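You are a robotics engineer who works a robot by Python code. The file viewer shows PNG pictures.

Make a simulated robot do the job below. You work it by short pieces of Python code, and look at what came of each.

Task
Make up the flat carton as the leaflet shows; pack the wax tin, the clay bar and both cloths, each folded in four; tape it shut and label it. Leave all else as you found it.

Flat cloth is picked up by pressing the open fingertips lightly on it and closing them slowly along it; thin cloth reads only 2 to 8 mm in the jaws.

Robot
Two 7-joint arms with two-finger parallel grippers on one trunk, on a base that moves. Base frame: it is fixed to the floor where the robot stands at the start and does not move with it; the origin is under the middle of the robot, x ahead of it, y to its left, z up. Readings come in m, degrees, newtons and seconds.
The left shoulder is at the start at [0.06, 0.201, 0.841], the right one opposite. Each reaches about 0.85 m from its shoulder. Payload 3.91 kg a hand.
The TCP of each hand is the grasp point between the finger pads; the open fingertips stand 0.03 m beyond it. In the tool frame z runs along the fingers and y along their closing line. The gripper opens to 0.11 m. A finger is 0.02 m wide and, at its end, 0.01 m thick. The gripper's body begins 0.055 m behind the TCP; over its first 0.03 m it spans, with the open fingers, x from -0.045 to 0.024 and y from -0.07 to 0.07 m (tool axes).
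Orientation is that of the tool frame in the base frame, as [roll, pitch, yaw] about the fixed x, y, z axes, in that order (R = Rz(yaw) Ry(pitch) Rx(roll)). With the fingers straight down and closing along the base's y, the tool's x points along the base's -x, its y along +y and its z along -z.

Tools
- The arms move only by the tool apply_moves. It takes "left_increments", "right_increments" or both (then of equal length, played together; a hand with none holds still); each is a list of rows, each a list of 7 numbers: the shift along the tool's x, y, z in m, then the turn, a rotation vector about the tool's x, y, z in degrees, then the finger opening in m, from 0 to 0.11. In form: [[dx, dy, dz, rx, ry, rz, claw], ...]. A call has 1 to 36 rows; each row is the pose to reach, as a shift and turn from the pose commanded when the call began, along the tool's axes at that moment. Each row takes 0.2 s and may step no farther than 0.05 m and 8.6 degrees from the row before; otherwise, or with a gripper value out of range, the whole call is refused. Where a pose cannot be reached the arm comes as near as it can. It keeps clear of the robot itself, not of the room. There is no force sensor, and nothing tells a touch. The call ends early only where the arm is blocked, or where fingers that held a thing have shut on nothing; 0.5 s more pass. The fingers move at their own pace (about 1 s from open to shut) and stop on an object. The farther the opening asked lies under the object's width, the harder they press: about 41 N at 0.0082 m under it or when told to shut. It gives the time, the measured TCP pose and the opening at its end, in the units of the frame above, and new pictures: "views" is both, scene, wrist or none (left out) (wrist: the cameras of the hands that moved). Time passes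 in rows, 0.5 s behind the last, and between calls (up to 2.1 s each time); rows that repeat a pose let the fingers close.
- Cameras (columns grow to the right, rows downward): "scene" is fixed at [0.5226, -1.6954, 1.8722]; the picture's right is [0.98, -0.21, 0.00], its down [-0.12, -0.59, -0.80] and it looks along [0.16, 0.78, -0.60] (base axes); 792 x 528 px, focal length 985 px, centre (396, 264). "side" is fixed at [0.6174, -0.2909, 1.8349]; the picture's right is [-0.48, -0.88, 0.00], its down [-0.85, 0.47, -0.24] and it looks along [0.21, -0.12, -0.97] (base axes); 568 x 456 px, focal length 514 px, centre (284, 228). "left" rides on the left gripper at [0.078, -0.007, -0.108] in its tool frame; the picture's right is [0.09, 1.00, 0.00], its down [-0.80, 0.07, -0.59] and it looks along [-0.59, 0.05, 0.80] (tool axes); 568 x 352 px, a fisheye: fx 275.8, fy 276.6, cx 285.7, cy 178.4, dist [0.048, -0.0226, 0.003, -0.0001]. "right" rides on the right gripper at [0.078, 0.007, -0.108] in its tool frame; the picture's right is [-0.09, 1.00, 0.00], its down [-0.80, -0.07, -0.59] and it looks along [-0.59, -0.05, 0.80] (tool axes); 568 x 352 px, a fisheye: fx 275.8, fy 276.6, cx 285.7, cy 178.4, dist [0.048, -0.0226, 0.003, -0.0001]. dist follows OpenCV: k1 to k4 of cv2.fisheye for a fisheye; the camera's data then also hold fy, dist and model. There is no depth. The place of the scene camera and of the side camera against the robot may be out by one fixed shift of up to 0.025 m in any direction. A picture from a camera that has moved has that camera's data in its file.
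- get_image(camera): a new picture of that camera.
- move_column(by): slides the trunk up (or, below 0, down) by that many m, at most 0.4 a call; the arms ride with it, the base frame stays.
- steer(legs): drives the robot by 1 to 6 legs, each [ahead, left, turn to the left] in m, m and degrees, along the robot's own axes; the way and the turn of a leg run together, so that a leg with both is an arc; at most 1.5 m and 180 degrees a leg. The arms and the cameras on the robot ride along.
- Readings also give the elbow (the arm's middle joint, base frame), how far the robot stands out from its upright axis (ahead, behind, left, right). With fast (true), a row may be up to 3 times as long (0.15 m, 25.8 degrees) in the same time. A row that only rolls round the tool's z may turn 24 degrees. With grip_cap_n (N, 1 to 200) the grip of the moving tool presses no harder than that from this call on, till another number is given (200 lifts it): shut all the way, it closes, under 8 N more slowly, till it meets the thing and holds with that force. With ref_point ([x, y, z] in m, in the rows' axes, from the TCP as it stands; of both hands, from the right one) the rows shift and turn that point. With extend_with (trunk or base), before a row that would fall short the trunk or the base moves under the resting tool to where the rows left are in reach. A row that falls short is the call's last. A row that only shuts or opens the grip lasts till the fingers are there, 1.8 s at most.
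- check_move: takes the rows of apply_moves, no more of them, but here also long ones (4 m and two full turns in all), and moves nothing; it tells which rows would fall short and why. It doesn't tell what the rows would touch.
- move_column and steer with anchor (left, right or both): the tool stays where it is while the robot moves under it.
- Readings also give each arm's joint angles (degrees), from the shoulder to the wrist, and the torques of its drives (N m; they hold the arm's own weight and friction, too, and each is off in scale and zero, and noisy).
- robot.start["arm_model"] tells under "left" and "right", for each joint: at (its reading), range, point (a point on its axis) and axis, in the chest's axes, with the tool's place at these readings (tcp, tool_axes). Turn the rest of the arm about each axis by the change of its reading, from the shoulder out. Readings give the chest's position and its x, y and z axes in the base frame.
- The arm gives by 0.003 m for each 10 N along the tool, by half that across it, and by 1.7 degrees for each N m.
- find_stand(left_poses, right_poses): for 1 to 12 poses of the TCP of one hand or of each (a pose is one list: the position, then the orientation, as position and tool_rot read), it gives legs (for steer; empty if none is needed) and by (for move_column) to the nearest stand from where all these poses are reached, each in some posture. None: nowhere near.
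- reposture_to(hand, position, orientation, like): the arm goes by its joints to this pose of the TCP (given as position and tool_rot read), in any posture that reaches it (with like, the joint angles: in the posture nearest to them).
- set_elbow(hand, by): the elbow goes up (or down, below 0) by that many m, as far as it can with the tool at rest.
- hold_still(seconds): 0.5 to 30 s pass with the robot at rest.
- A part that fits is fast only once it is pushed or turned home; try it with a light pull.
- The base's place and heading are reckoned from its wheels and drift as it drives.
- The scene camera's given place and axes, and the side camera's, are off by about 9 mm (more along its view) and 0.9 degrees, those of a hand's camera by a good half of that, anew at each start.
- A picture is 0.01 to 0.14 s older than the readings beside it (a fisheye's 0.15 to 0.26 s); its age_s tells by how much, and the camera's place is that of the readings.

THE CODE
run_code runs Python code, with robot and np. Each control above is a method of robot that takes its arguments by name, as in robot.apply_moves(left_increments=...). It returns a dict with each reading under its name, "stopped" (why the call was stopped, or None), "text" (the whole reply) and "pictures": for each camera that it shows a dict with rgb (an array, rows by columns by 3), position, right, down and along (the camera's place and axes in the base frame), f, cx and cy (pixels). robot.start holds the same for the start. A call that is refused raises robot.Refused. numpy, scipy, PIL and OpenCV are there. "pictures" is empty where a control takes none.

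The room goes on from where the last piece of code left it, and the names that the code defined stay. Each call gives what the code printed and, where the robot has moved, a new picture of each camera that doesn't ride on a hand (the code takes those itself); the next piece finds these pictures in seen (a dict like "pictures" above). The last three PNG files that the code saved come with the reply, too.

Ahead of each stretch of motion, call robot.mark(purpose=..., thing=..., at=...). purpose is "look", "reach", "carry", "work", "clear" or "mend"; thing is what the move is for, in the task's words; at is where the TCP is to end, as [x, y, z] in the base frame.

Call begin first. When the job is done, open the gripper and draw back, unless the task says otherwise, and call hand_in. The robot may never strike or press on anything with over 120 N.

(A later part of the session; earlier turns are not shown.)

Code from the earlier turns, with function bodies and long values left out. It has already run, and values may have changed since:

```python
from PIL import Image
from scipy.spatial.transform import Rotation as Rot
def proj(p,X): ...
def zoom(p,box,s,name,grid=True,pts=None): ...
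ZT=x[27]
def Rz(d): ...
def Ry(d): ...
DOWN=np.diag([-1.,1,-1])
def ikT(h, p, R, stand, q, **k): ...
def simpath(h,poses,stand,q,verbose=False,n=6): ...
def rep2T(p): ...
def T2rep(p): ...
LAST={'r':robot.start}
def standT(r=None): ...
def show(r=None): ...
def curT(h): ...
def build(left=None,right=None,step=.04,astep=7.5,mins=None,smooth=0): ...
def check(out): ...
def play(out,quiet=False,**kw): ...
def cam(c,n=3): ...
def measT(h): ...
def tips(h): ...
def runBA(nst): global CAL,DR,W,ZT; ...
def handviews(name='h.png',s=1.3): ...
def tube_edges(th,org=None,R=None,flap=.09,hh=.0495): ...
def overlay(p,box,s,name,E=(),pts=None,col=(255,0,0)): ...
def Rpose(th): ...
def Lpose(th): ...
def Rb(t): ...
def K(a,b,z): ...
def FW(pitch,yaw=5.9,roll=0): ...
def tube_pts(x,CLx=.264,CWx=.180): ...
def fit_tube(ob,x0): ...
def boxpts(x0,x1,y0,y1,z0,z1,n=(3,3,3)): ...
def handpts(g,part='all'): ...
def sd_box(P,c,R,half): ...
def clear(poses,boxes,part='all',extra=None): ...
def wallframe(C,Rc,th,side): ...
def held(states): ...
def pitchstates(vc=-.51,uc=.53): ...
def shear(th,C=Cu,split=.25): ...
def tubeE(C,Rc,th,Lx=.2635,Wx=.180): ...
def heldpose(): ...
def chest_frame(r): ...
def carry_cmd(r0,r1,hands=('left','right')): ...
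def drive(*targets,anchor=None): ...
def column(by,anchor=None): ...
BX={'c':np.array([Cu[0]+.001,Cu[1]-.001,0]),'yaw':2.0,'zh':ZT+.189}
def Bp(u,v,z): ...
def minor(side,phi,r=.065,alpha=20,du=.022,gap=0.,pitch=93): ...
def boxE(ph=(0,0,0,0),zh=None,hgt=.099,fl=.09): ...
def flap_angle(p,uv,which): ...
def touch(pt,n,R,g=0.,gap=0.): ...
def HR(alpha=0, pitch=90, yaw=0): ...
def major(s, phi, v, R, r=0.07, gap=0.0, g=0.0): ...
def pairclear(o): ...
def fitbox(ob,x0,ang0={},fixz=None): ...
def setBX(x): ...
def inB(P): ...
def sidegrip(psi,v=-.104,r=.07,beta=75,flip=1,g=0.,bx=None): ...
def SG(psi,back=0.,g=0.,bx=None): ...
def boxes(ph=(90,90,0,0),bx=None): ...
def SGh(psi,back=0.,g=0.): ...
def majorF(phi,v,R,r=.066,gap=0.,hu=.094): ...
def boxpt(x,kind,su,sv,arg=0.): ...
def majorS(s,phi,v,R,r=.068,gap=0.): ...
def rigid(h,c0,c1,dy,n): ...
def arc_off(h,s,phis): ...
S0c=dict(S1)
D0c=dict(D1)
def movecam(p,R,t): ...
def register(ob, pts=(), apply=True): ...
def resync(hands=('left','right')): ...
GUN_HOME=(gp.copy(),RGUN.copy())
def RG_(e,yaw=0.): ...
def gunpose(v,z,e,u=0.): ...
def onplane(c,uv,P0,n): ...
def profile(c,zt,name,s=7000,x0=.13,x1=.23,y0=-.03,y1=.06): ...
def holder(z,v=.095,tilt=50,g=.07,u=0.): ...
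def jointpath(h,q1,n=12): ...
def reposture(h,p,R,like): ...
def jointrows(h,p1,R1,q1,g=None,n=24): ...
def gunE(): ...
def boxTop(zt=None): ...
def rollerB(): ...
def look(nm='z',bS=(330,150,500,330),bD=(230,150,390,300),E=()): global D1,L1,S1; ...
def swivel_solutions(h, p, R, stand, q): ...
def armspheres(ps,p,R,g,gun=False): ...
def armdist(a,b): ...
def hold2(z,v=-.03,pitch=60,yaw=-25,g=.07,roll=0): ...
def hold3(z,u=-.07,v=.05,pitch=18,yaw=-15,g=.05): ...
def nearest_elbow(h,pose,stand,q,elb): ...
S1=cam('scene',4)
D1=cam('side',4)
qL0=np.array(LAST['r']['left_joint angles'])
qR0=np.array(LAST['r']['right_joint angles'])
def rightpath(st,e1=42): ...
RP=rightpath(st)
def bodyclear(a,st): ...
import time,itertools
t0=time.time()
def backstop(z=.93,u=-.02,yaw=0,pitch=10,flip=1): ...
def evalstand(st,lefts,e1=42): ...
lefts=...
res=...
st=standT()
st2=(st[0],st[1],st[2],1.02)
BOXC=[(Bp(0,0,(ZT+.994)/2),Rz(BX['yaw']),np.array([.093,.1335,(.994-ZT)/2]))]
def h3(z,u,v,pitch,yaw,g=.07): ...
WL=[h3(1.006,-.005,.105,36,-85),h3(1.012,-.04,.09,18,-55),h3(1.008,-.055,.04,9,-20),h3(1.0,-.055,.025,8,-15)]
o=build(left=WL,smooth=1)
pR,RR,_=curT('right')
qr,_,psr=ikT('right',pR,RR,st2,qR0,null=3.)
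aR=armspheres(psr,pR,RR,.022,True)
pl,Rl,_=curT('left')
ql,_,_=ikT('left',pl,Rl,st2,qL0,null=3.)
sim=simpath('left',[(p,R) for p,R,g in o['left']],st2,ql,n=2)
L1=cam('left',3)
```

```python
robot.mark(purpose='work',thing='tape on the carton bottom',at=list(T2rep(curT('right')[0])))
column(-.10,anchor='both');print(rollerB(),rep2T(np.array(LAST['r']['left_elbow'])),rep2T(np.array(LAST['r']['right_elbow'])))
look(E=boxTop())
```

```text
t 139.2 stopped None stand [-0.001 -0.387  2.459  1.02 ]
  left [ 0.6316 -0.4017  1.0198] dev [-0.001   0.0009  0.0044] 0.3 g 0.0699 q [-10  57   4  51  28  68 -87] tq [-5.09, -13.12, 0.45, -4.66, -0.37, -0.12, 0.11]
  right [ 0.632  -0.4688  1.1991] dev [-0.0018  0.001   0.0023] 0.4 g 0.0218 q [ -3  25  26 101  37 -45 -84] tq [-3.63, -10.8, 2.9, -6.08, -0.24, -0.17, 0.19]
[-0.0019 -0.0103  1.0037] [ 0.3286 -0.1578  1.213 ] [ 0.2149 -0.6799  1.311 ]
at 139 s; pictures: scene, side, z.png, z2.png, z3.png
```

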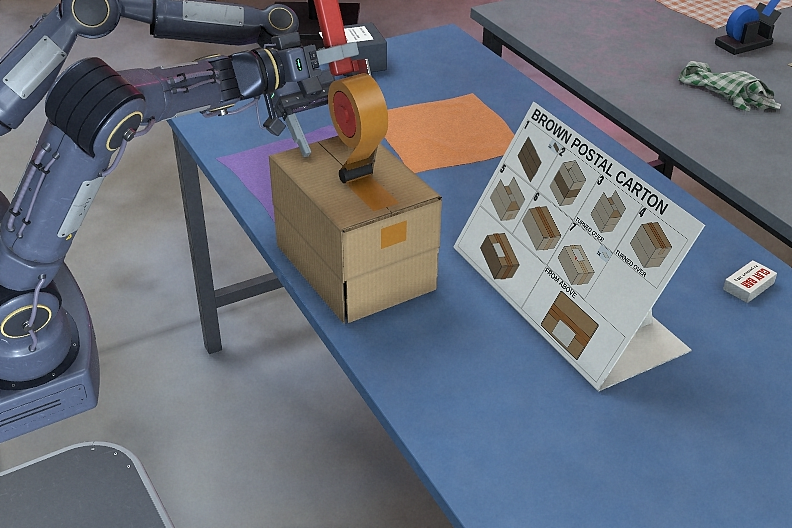

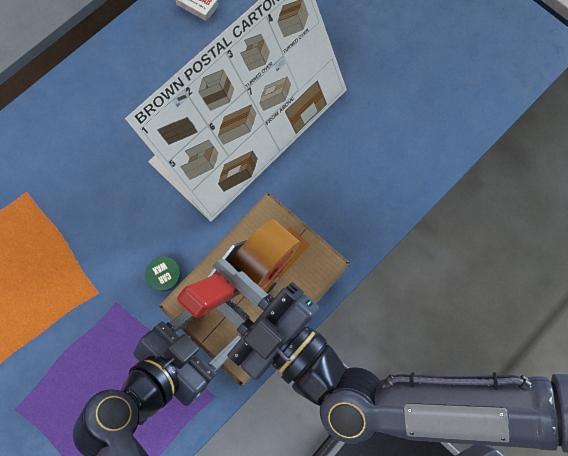

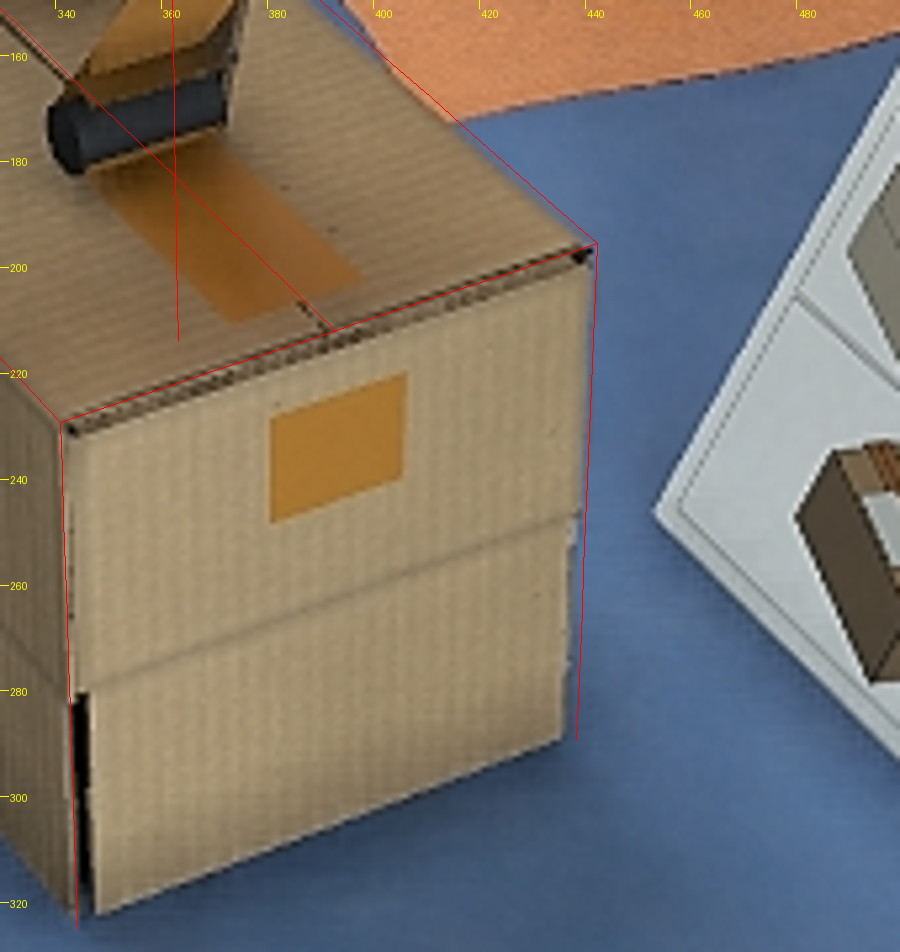

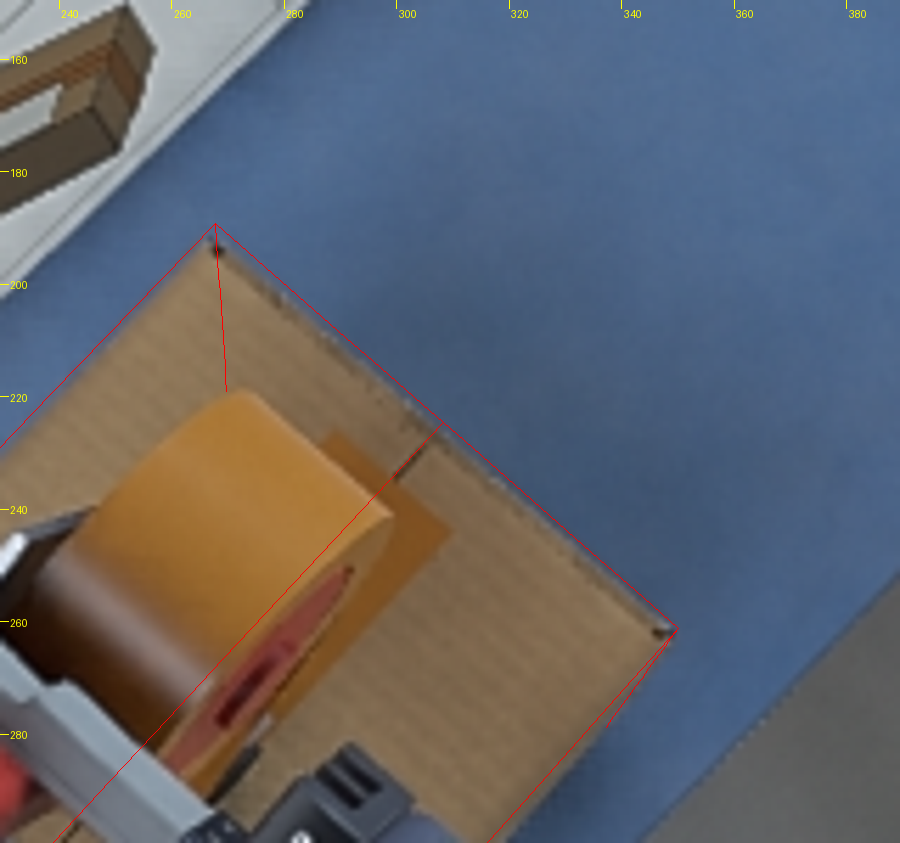

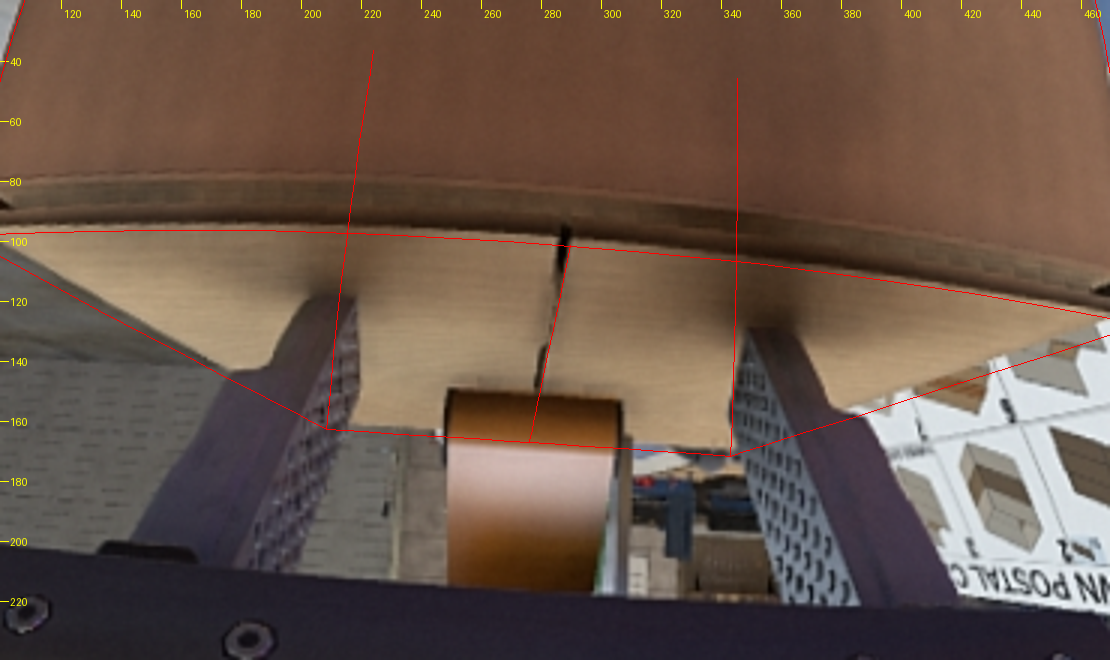

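```python
WL=[h3(1.006,-.005,.105,36,-85),h3(1.012,-.04,.09,18,-55),h3(1.006,-.055,.04,9,-25),h3(1.001,-.055,.025,8,-20)]
o=build(left=WL,right=[gunpose(-.01,.9995,66)],smooth=1)
check(o)
robot.mark(purpose='reach',thing='carton (steady it for taping)',at=list(T2rep(WL[-1][0])))
play(o);print(rollerB(),rep2T(np.array(LAST['r']['left_elbow'])))
```

```text
12 rows: every row is in reach
t 142.3 stopped None stand [-0.001 -0.387  2.459  1.02 ]
  left [ 0.5539 -0.4834  1.0168] dev [-0.0009 -0.      0.0017] 0.4 g 0.0699 q [  9  88  76 107  10 -79 -98] tq [-5.69, -13.12, 5.9, -0.46, -1.07, -0.04, 0.1]
  right [ 0.6326 -0.4686  1.199 ] dev [-0.0012  0.0012  0.0037] 0.6 g 0.0218 q [ -3  25  26 101  37 -46 -84] tq [-2.2, -8.43, 1.85, -4.25, 0.21, 0.13, 0.29]
[-0.0009 -0.0104  1.0037] [ 0.3821 -0.1148  1.014 ]
at 142 s; pictures: scene, side
```

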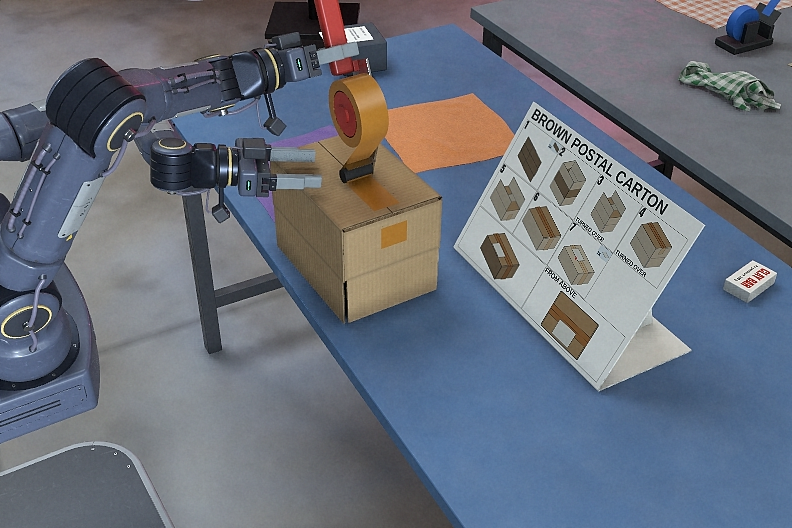

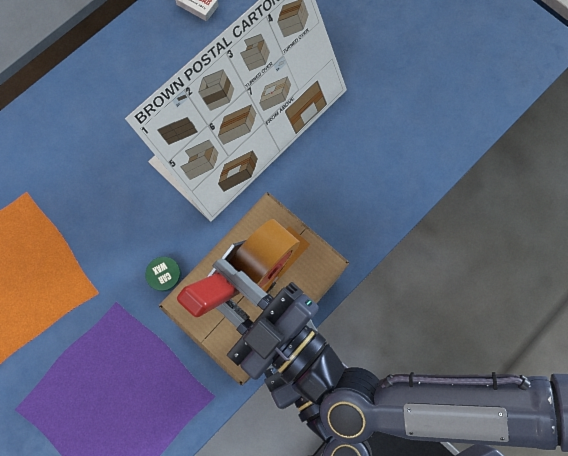

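```python
HL=h3(.9885,-.055,.025,8,-20)
WR=[gunpose(-.005,.9995,66),gunpose(.06,.9995,59),gunpose(.12,1.0,47),gunpose(.131,1.0,45),gunpose(.1375,.998,44),gunpose(.141,.992,43),gunpose(.1415,.984,42),gunpose(.1415,.972,42)]
o=build(left=[HL],right=WR+[gunpose(.1415,.925,42),gunpose(.1435,.925,54)],step=.02,astep=4)
check(o)
st=standT();qL=np.array(LAST['r']['left_joint angles']);qR=np.array(LAST['r']['right_joint angles'])
_,_,psl=ikT('left',HL[0],HL[1],st,qL);aL=armspheres(psl,*HL)
sim=simpath('right',[(p,R) for p,R,g in o['right']],st,qR,n=1)
print([round(armdist(armspheres(ikT('right',p,R,st,s[2])[2],p,R,.022,True),aL),3) for (p,R,g),s in zip(o['right'],sim)])
```

```text
22 rows: every row is in reach
[np.float64(0.031), np.float64(0.03), np.float64(0.029), np.float64(0.028), np.float64(0.027), np.float64(0.031), np.float64(0.039), np.float64(0.041), np.float64(0.043), np.float64(0.046), np.float64(0.046), np.float64(0.041), np.float64(0.037), np.float64(0.029), np.float64(0.019), np.float64(0.008), np.float64(-0.007), np.float64(-0.022), np.float64(-0.035), np.float64(-0.03), np.float64(-0.023), np.float64(-0.013)]
at 142 s; pictures: scene, side
```

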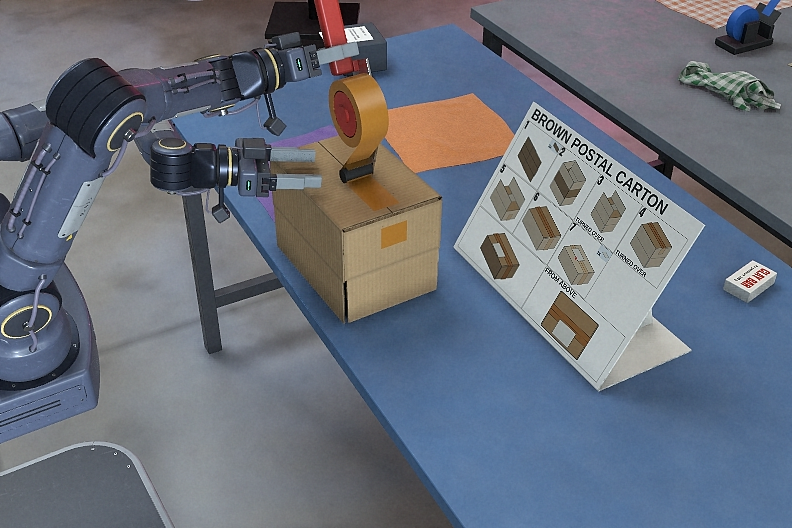

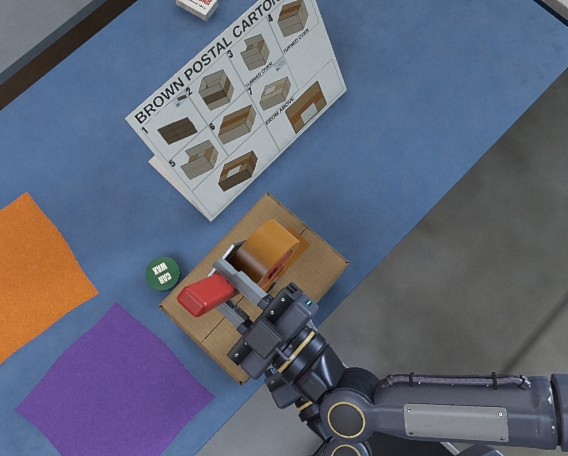

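```python
r=robot.set_elbow(hand='left',by=-.13);LAST['r']=r;show();print(rep2T(np.array(r['left_elbow'])))
robot.mark(purpose='work',thing='tape on the carton bottom',at=list(T2rep(WR[-1][0])))
o=build(left=[HL],right=WR,step=[.02,.02,.02,.006,.004,.004,.005,.008],astep=4,mins=[2,1,1,1,1,1,1,1])
play(o);print(rollerB(),rep2T(np.array(LAST['r']['left_elbow'])),rep2T(np.array(LAST['r']['right_elbow'])))
look(bS=(220,80,460,330),bD=(110,180,370,420),E=boxTop()+gunE())
```

```text
t 143.6 stopped None stand [-0.001 -0.387  2.459  1.02 ]
  left [ 0.5538 -0.4824  1.0163] dev [-0.001   0.0009  0.0012] 0.2 g 0.0699 q [  11  111   96  107   -2  -80 -123] tq [-5.76, -12.66, 4.54, 2.05, -1.08, 0.57, 0.16]
  right [ 0.6327 -0.4685  1.199 ] dev [-0.0012  0.0013  0.0037] 0.5 g 0.0218 q [ -3  25  26 101  37 -46 -84] tq [-2.35, -8.39, 1.66, -4.17, 0.38, 0.16, 0.24]
[ 0.3604 -0.1547  0.885 ]
t 150.0 stopped None stand [-0.001 -0.387  2.459  1.02 ]
  left [ 0.5538 -0.4817  1.0063] dev [-0.001   0.0017  0.0037] 0.6 g 0.0699 q [  13  109   92  107   -3  -79 -119] tq [-4.66, -10.02, 3.37, 0.77, 0.0, -0.15, 0.17]
  right [ 0.6211 -0.2428  1.1294] dev [-0.0016  0.0008  0.0006] 1.0 g 0.0218 q [ -31   53   20   82   46  -66 -111] tq [-3.67, -19.41, 2.3, -7.16, -1.69, -1.32, -0.63]
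[-0.0016  0.1448  0.9706] [ 0.3622 -0.1438  0.893 ] [ 0.3005 -0.5172  1.257 ]
at 150 s; pictures: scene, side, z.png, z2.png, z3.png
```

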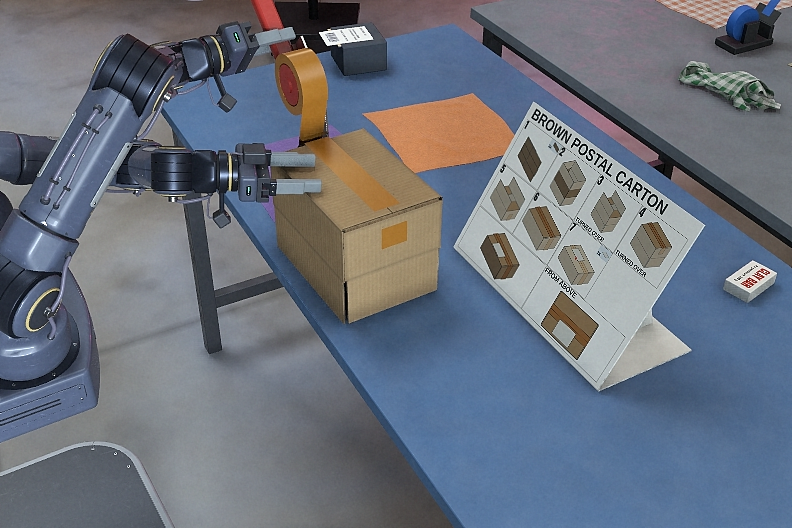

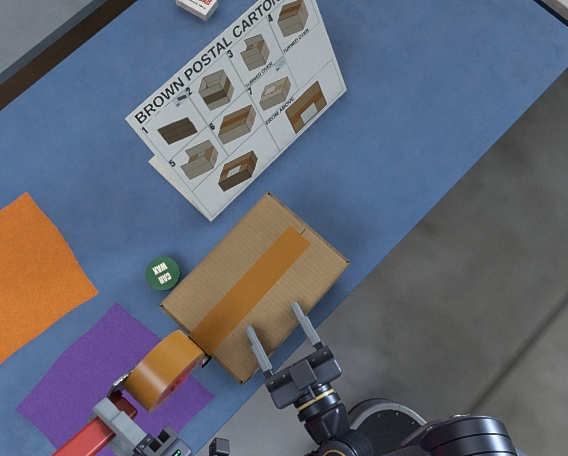

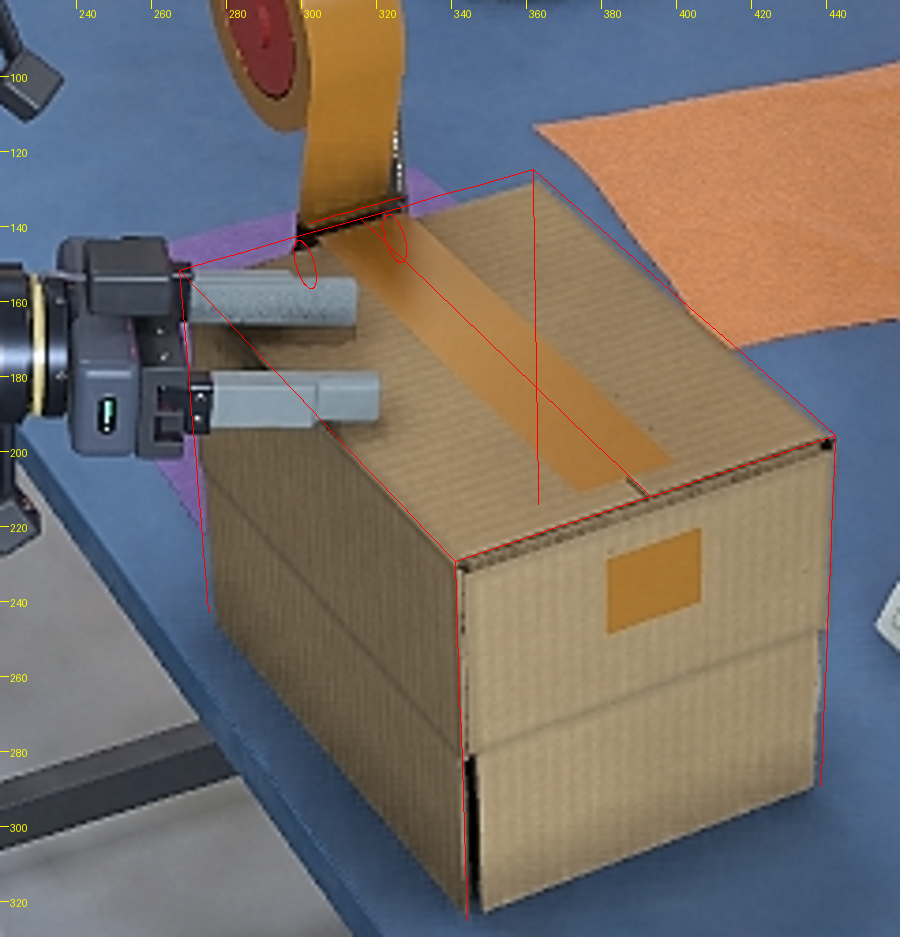

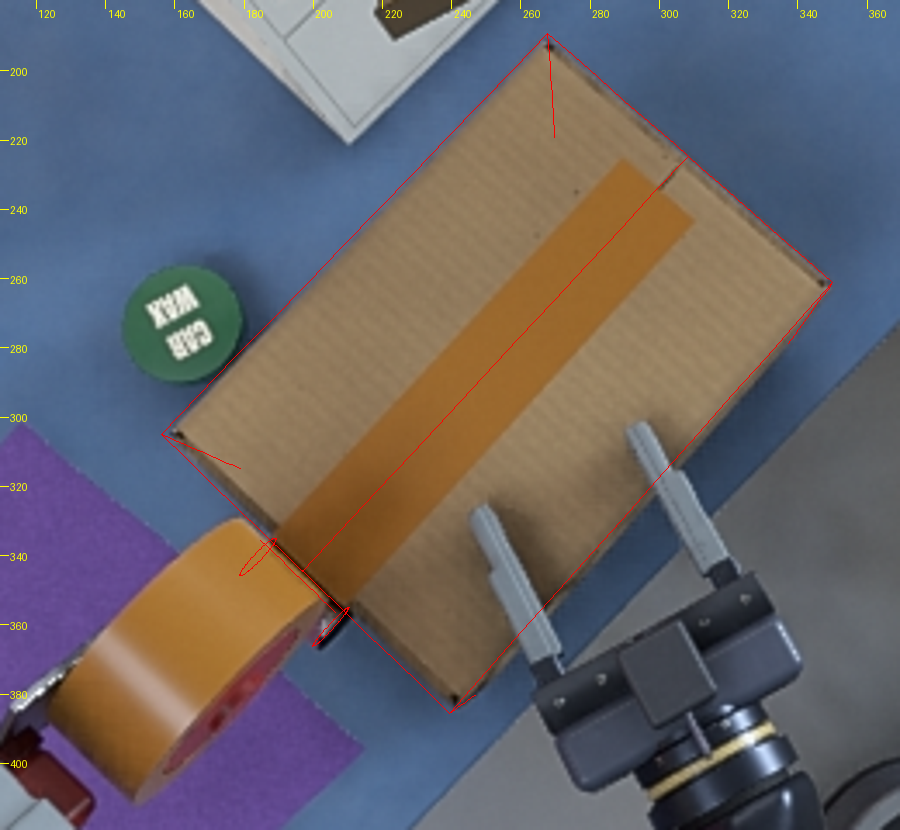

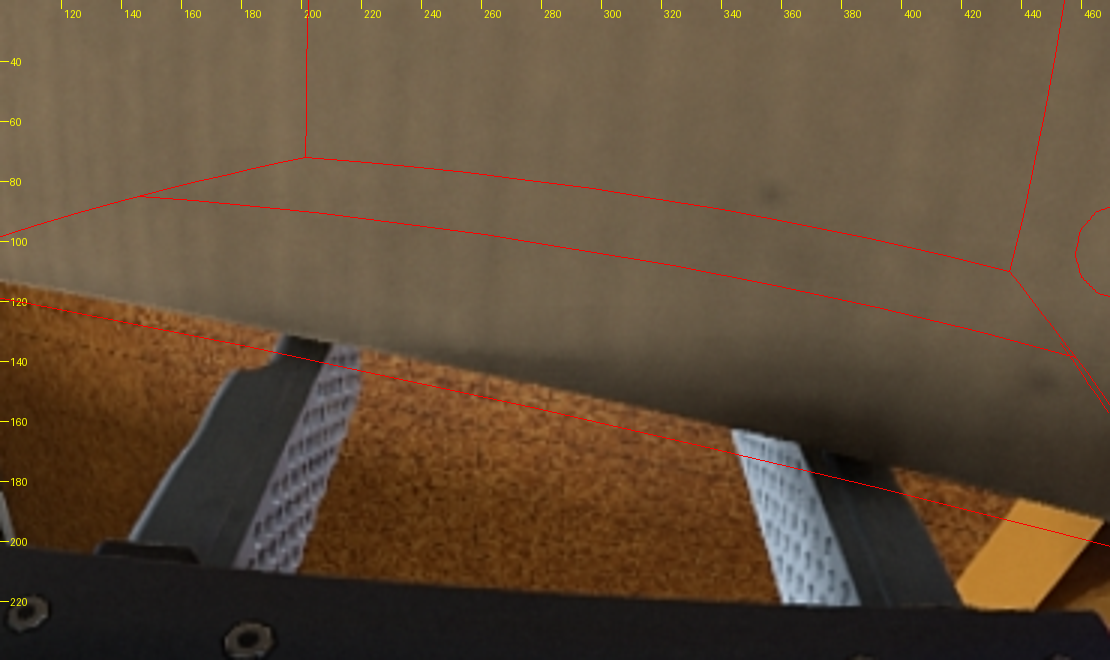

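```python
WR=[gunpose(.1412,.926,42)]
play(build(left=[HL],right=WR,step=.012));print(rollerB())
robot.mark(purpose='work',thing='cut the tape',at=list(T2rep(gunpose(.1425,.926,56)[0])))
play(build(left=[HL],right=[gunpose(.1425,.926,56)],astep=3.5));print(rollerB(),rep2T(np.array(LAST['r']['left_elbow'])),rep2T(np.array(LAST['r']['right_elbow'])))
look(bS=(220,60,460,310),bD=(110,250,290,420),E=gunE())
R1=cam('right',2);Image.fromarray(R1['rgb']).resize((1136,704),Image.BICUBIC).save('z3.png')
```

```text
t 151.3 stopped None stand [-0.001 -0.387  2.459  1.02 ]
  left [ 0.5539 -0.4818  1.0063] dev [-0.0009  0.0015  0.0037] 0.6 g 0.0699 q [  13  109   92  107   -3  -79 -119] tq [-4.62, -10.03, 3.18, 0.9, 0.03, -0.19, 0.17]
  right [ 0.6217 -0.2439  1.0829] dev [-0.0011  0.      0.0001] 0.6 g 0.0218 q [ -29   58   20   84   41  -69 -106] tq [-4.88, -20.51, 2.64, -7.22, -1.67, -1.26, -0.63]
[-0.0008  0.1429  0.9248]
t 152.5 stopped None stand [-0.001 -0.387  2.459  1.02 ]
  left [ 0.5538 -0.482   1.0062] dev [-0.001   0.0013  0.0036] 0.6 g 0.0699 q [  13  109   92  107   -3  -79 -119] tq [-4.78, -10.12, 3.22, 0.7, 0.08, -0.23, 0.14]
  right [ 0.6232 -0.2848  1.1105] dev [-0.0016 -0.0005  0.0011] 0.2 g 0.0218 q [-24  51  23  89  40 -67 -94] tq [-4.63, -17.13, 2.6, -6.71, -1.4, -1.23, -0.36]
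[-0.0019  0.1428  0.9268] [ 0.3622 -0.1438  0.892 ] [ 0.3084 -0.5503  1.256 ]
at 153 s; pictures: scene, side, z.png, z2.png, z3.png
```

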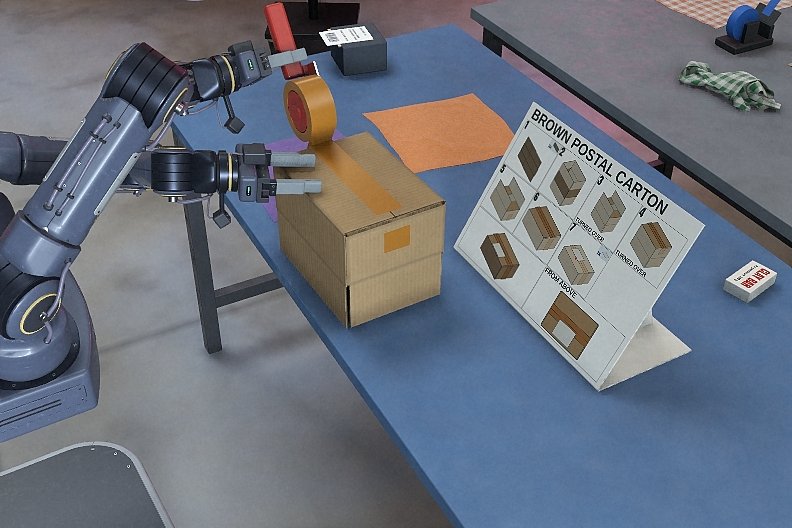

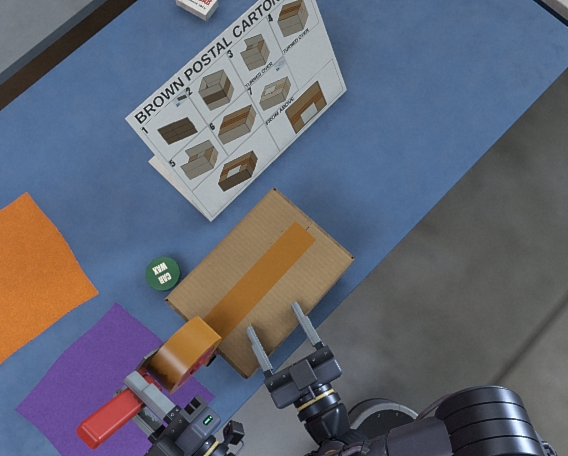

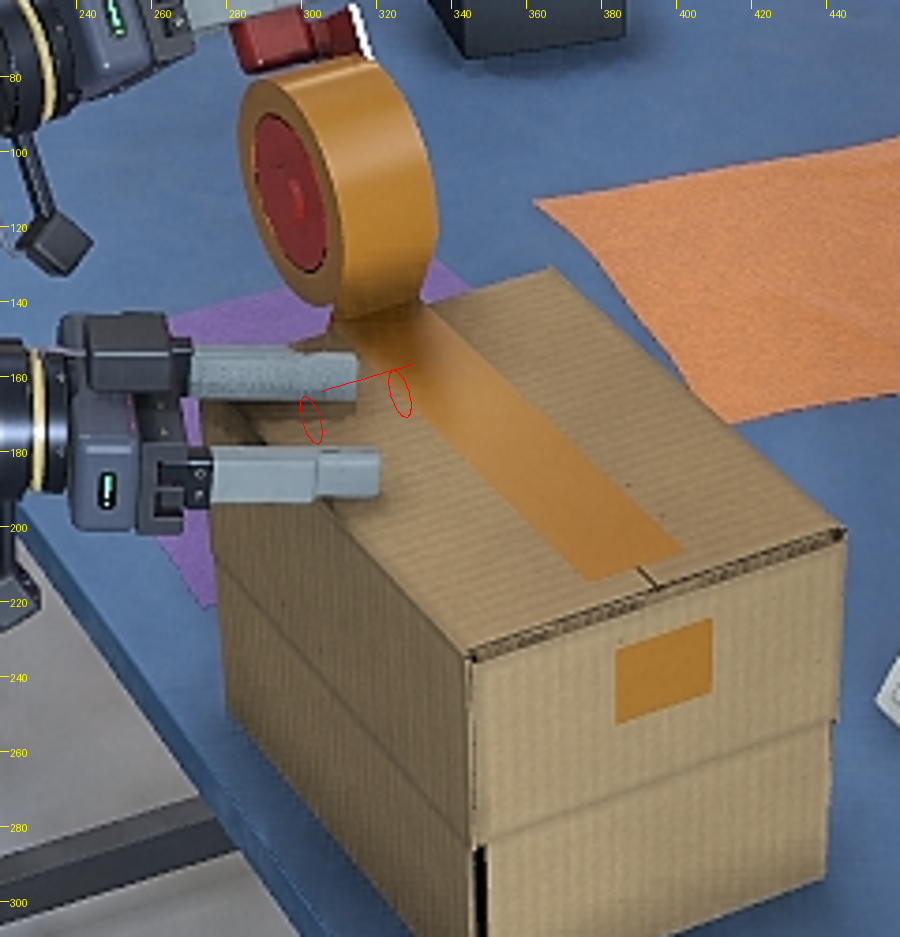

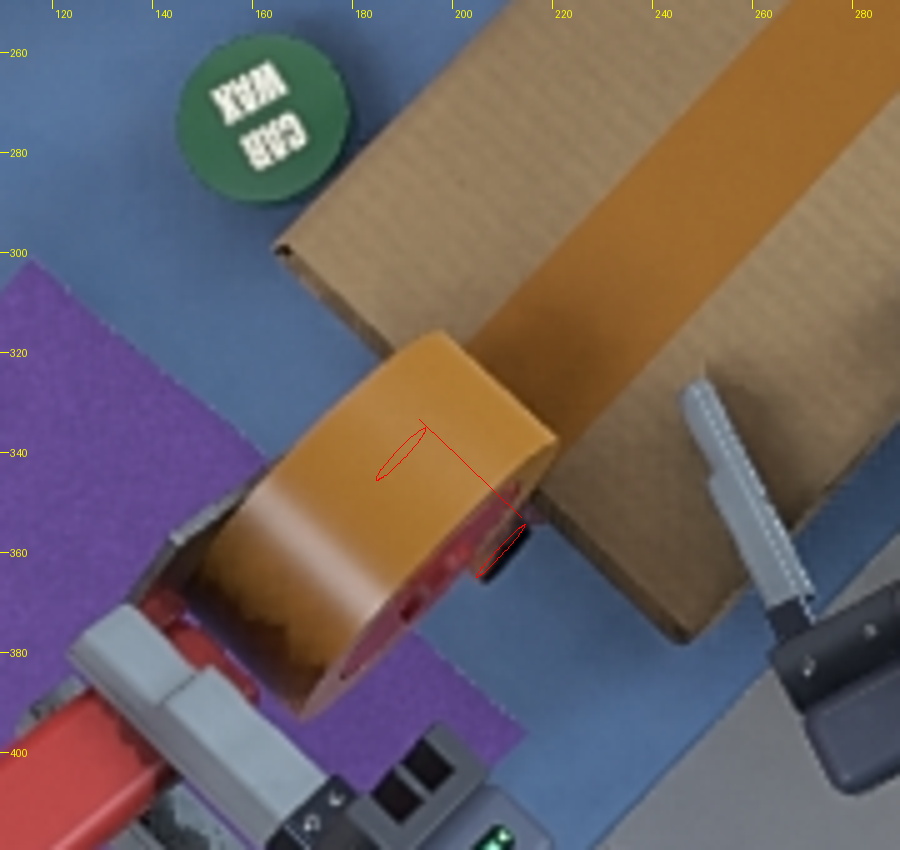

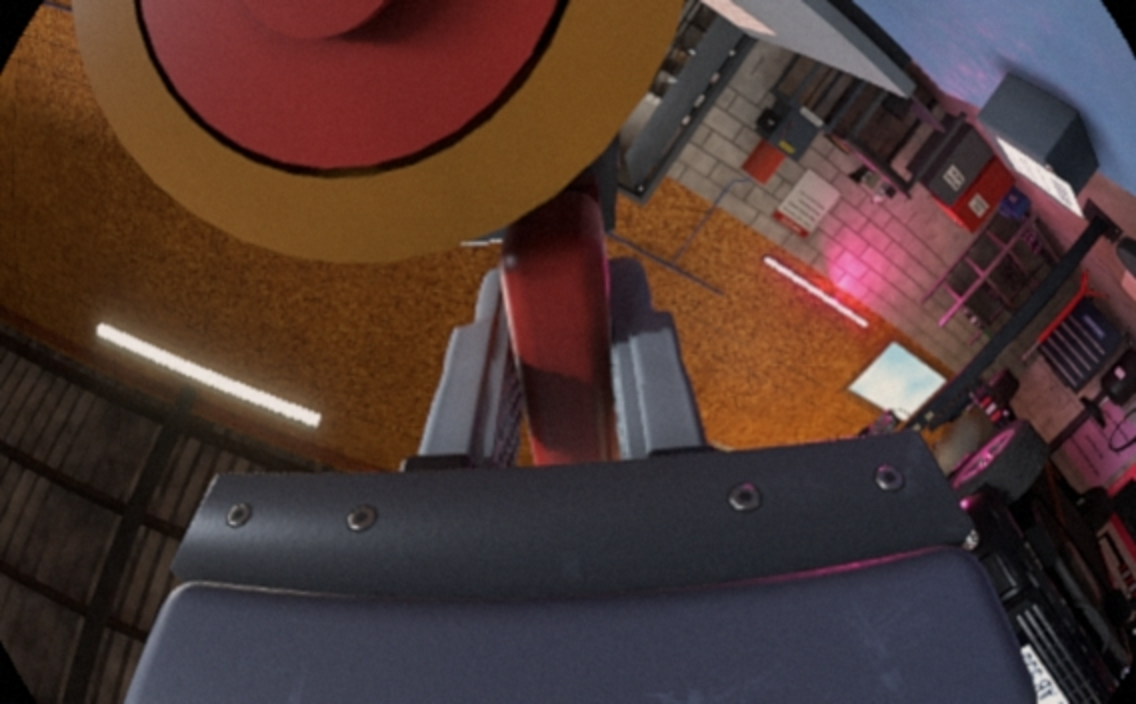

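```python
def rollE(c=(.095,-.027),r=.055,zs=(-.022,.026)):
    p,R,g=measT('right');E=[]
    for z in zs:
        P=[p+R@np.array([c[0]+r*np.cos(a),c[1]+r*np.sin(a),z]) for a in np.linspace(0,2*np.pi,25)];E+=list(zip(P[:-1],P[1:]))
    return E
old=dict(BX);BX['c']=old['c']+Rz(BX['yaw'])@np.array([0,-.011,0])
E=rollE()+gunE()+boxTop()
overlay(S1,(250,50,460,260),5,'z.png',E);overlay(D1,(130,170,370,410),4,'z2.png',E);overlay(R1,(0,0,568,200),2,'z3.png',E)
```

```text
at 153 s; pictures: z.png, z2.png, z3.png
```

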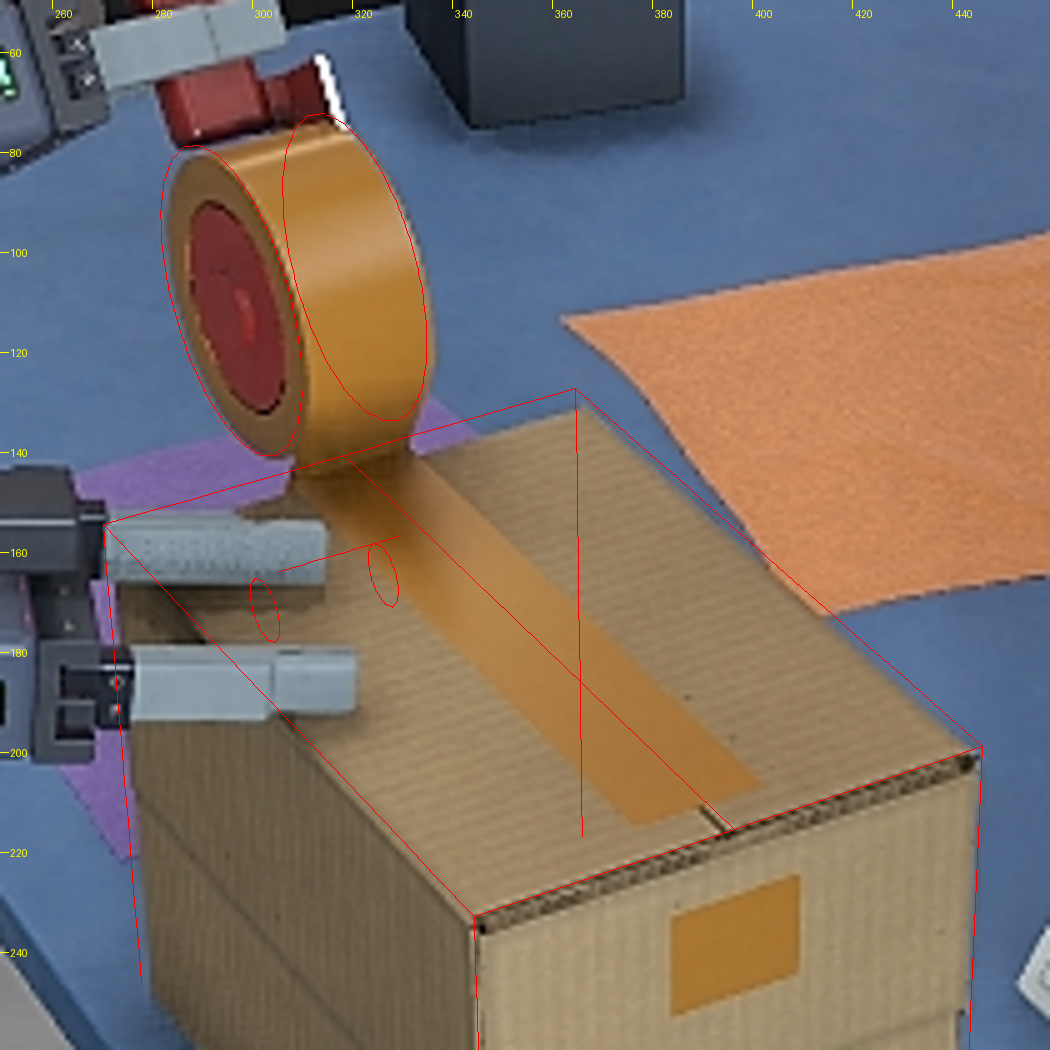

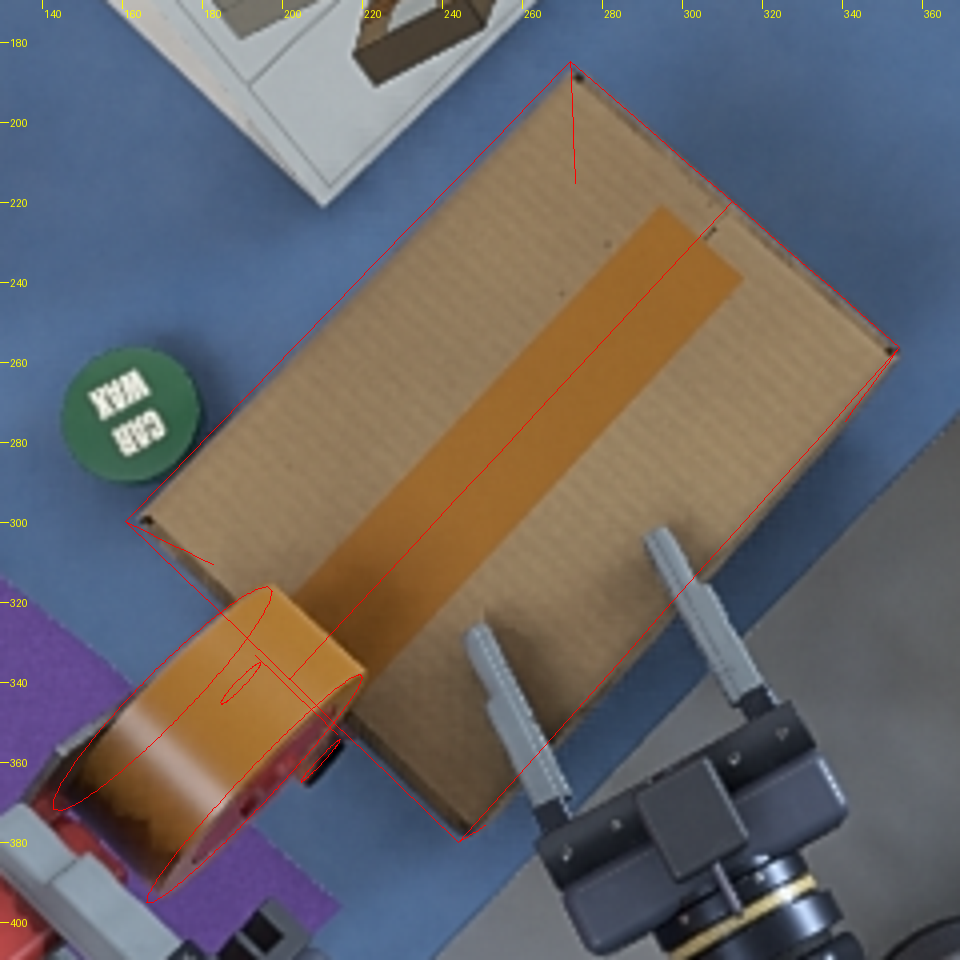

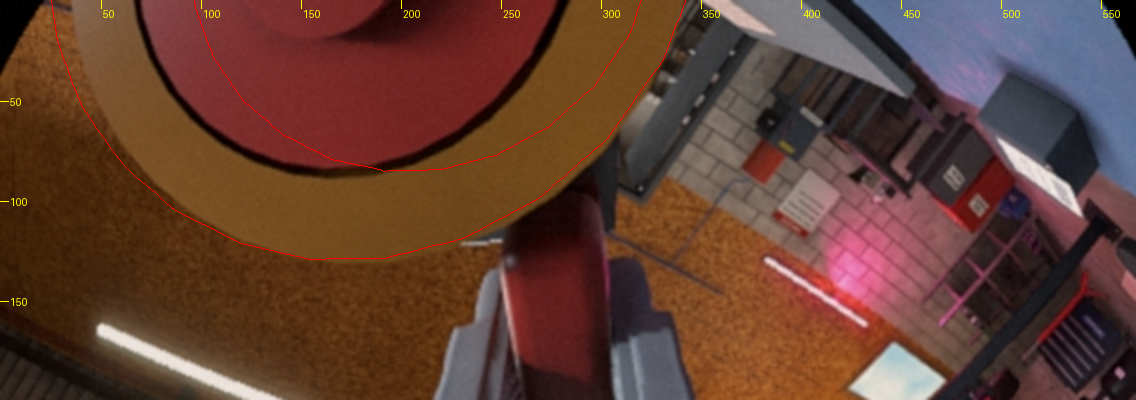

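```python
import os,glob
pics={}
for k,v in list(globals().items()):
    if isinstance(v,dict) and 'rgb' in v: pics[k]=v
    elif isinstance(v,(list,tuple)) and len(v) and isinstance(v[0],dict) and 'rgb' in v[0]:
        for i,x in enumerate(v): pics['%s[%d]'%(k,i)]=x
for k,v in pics.items(): print(k,v['rgb'].shape,np.round(v['position'],2))
print(sorted(glob.glob('*.png')))
```

```text
S (528, 792, 3) [ 0.52 -1.7   1.87]
D (456, 568, 3) [ 0.62 -0.29  1.83]
L0 (352, 568, 3) [0.44 0.03 1.05]
R0 (352, 568, 3) [ 0.3  -0.31  1.11]
Sc (528, 792, 3) [ 0.54 -1.71  1.88]
Dc (456, 568, 3) [ 0.63 -0.3   1.84]
S1 (528, 792, 3) [ 0.04 -1.78  1.88]
D1 (456, 568, 3) [ 0.52 -0.46  1.83]
L1 (352, 568, 3) [ 0.44 -0.45  0.95]
R1 (352, 568, 3) [ 0.52 -0.33  1.04]
S0c (528, 792, 3) [ 0.04 -1.78  1.88]
D0c (456, 568, 3) [ 0.52 -0.46  1.83]
Ldisp (352, 568, 3) [0.75 0.16 1.25]
['a.png', 'b.png', 'c.png', 'h.png', 'leaf.png', 'left0.png', 'right0.png', 'scene0.png', 'side0.png', 'z.png', 'z2.png', 'z3.png']
at 153 s; pictures: none, as the robot has not moved
```

```python
gh=GUN_HOME;print(gh)
for p,nm in((S0c,'z.png'),(D0c,'z2.png')):
    uv=proj(p,[gh[0]+gh[1]@np.array([.1,0,0])])[0];print(uv)
    w=70
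    zoom(p,(int(uv[0]-w),max(0,int(uv[1]-w)),int(uv[0]+w),int(uv[1]+w)),7,nm)
im=Image.open('leaf.png');print(im.size);im.save('z3.png')
```

```text
(array([ 1.1101, -0.4469,  0.8319]), array([[ 0.1616, -0.9869,  0.    ],
       [-0.9869, -0.1616,  0.    ],
       [ 0.    ,  0.    , -1.    ]]))
[588.0458 189.4972]
[107.9794 120.4785]
(1400, 1050)
at 153 s; pictures: z.png, z2.png, z3.png
```

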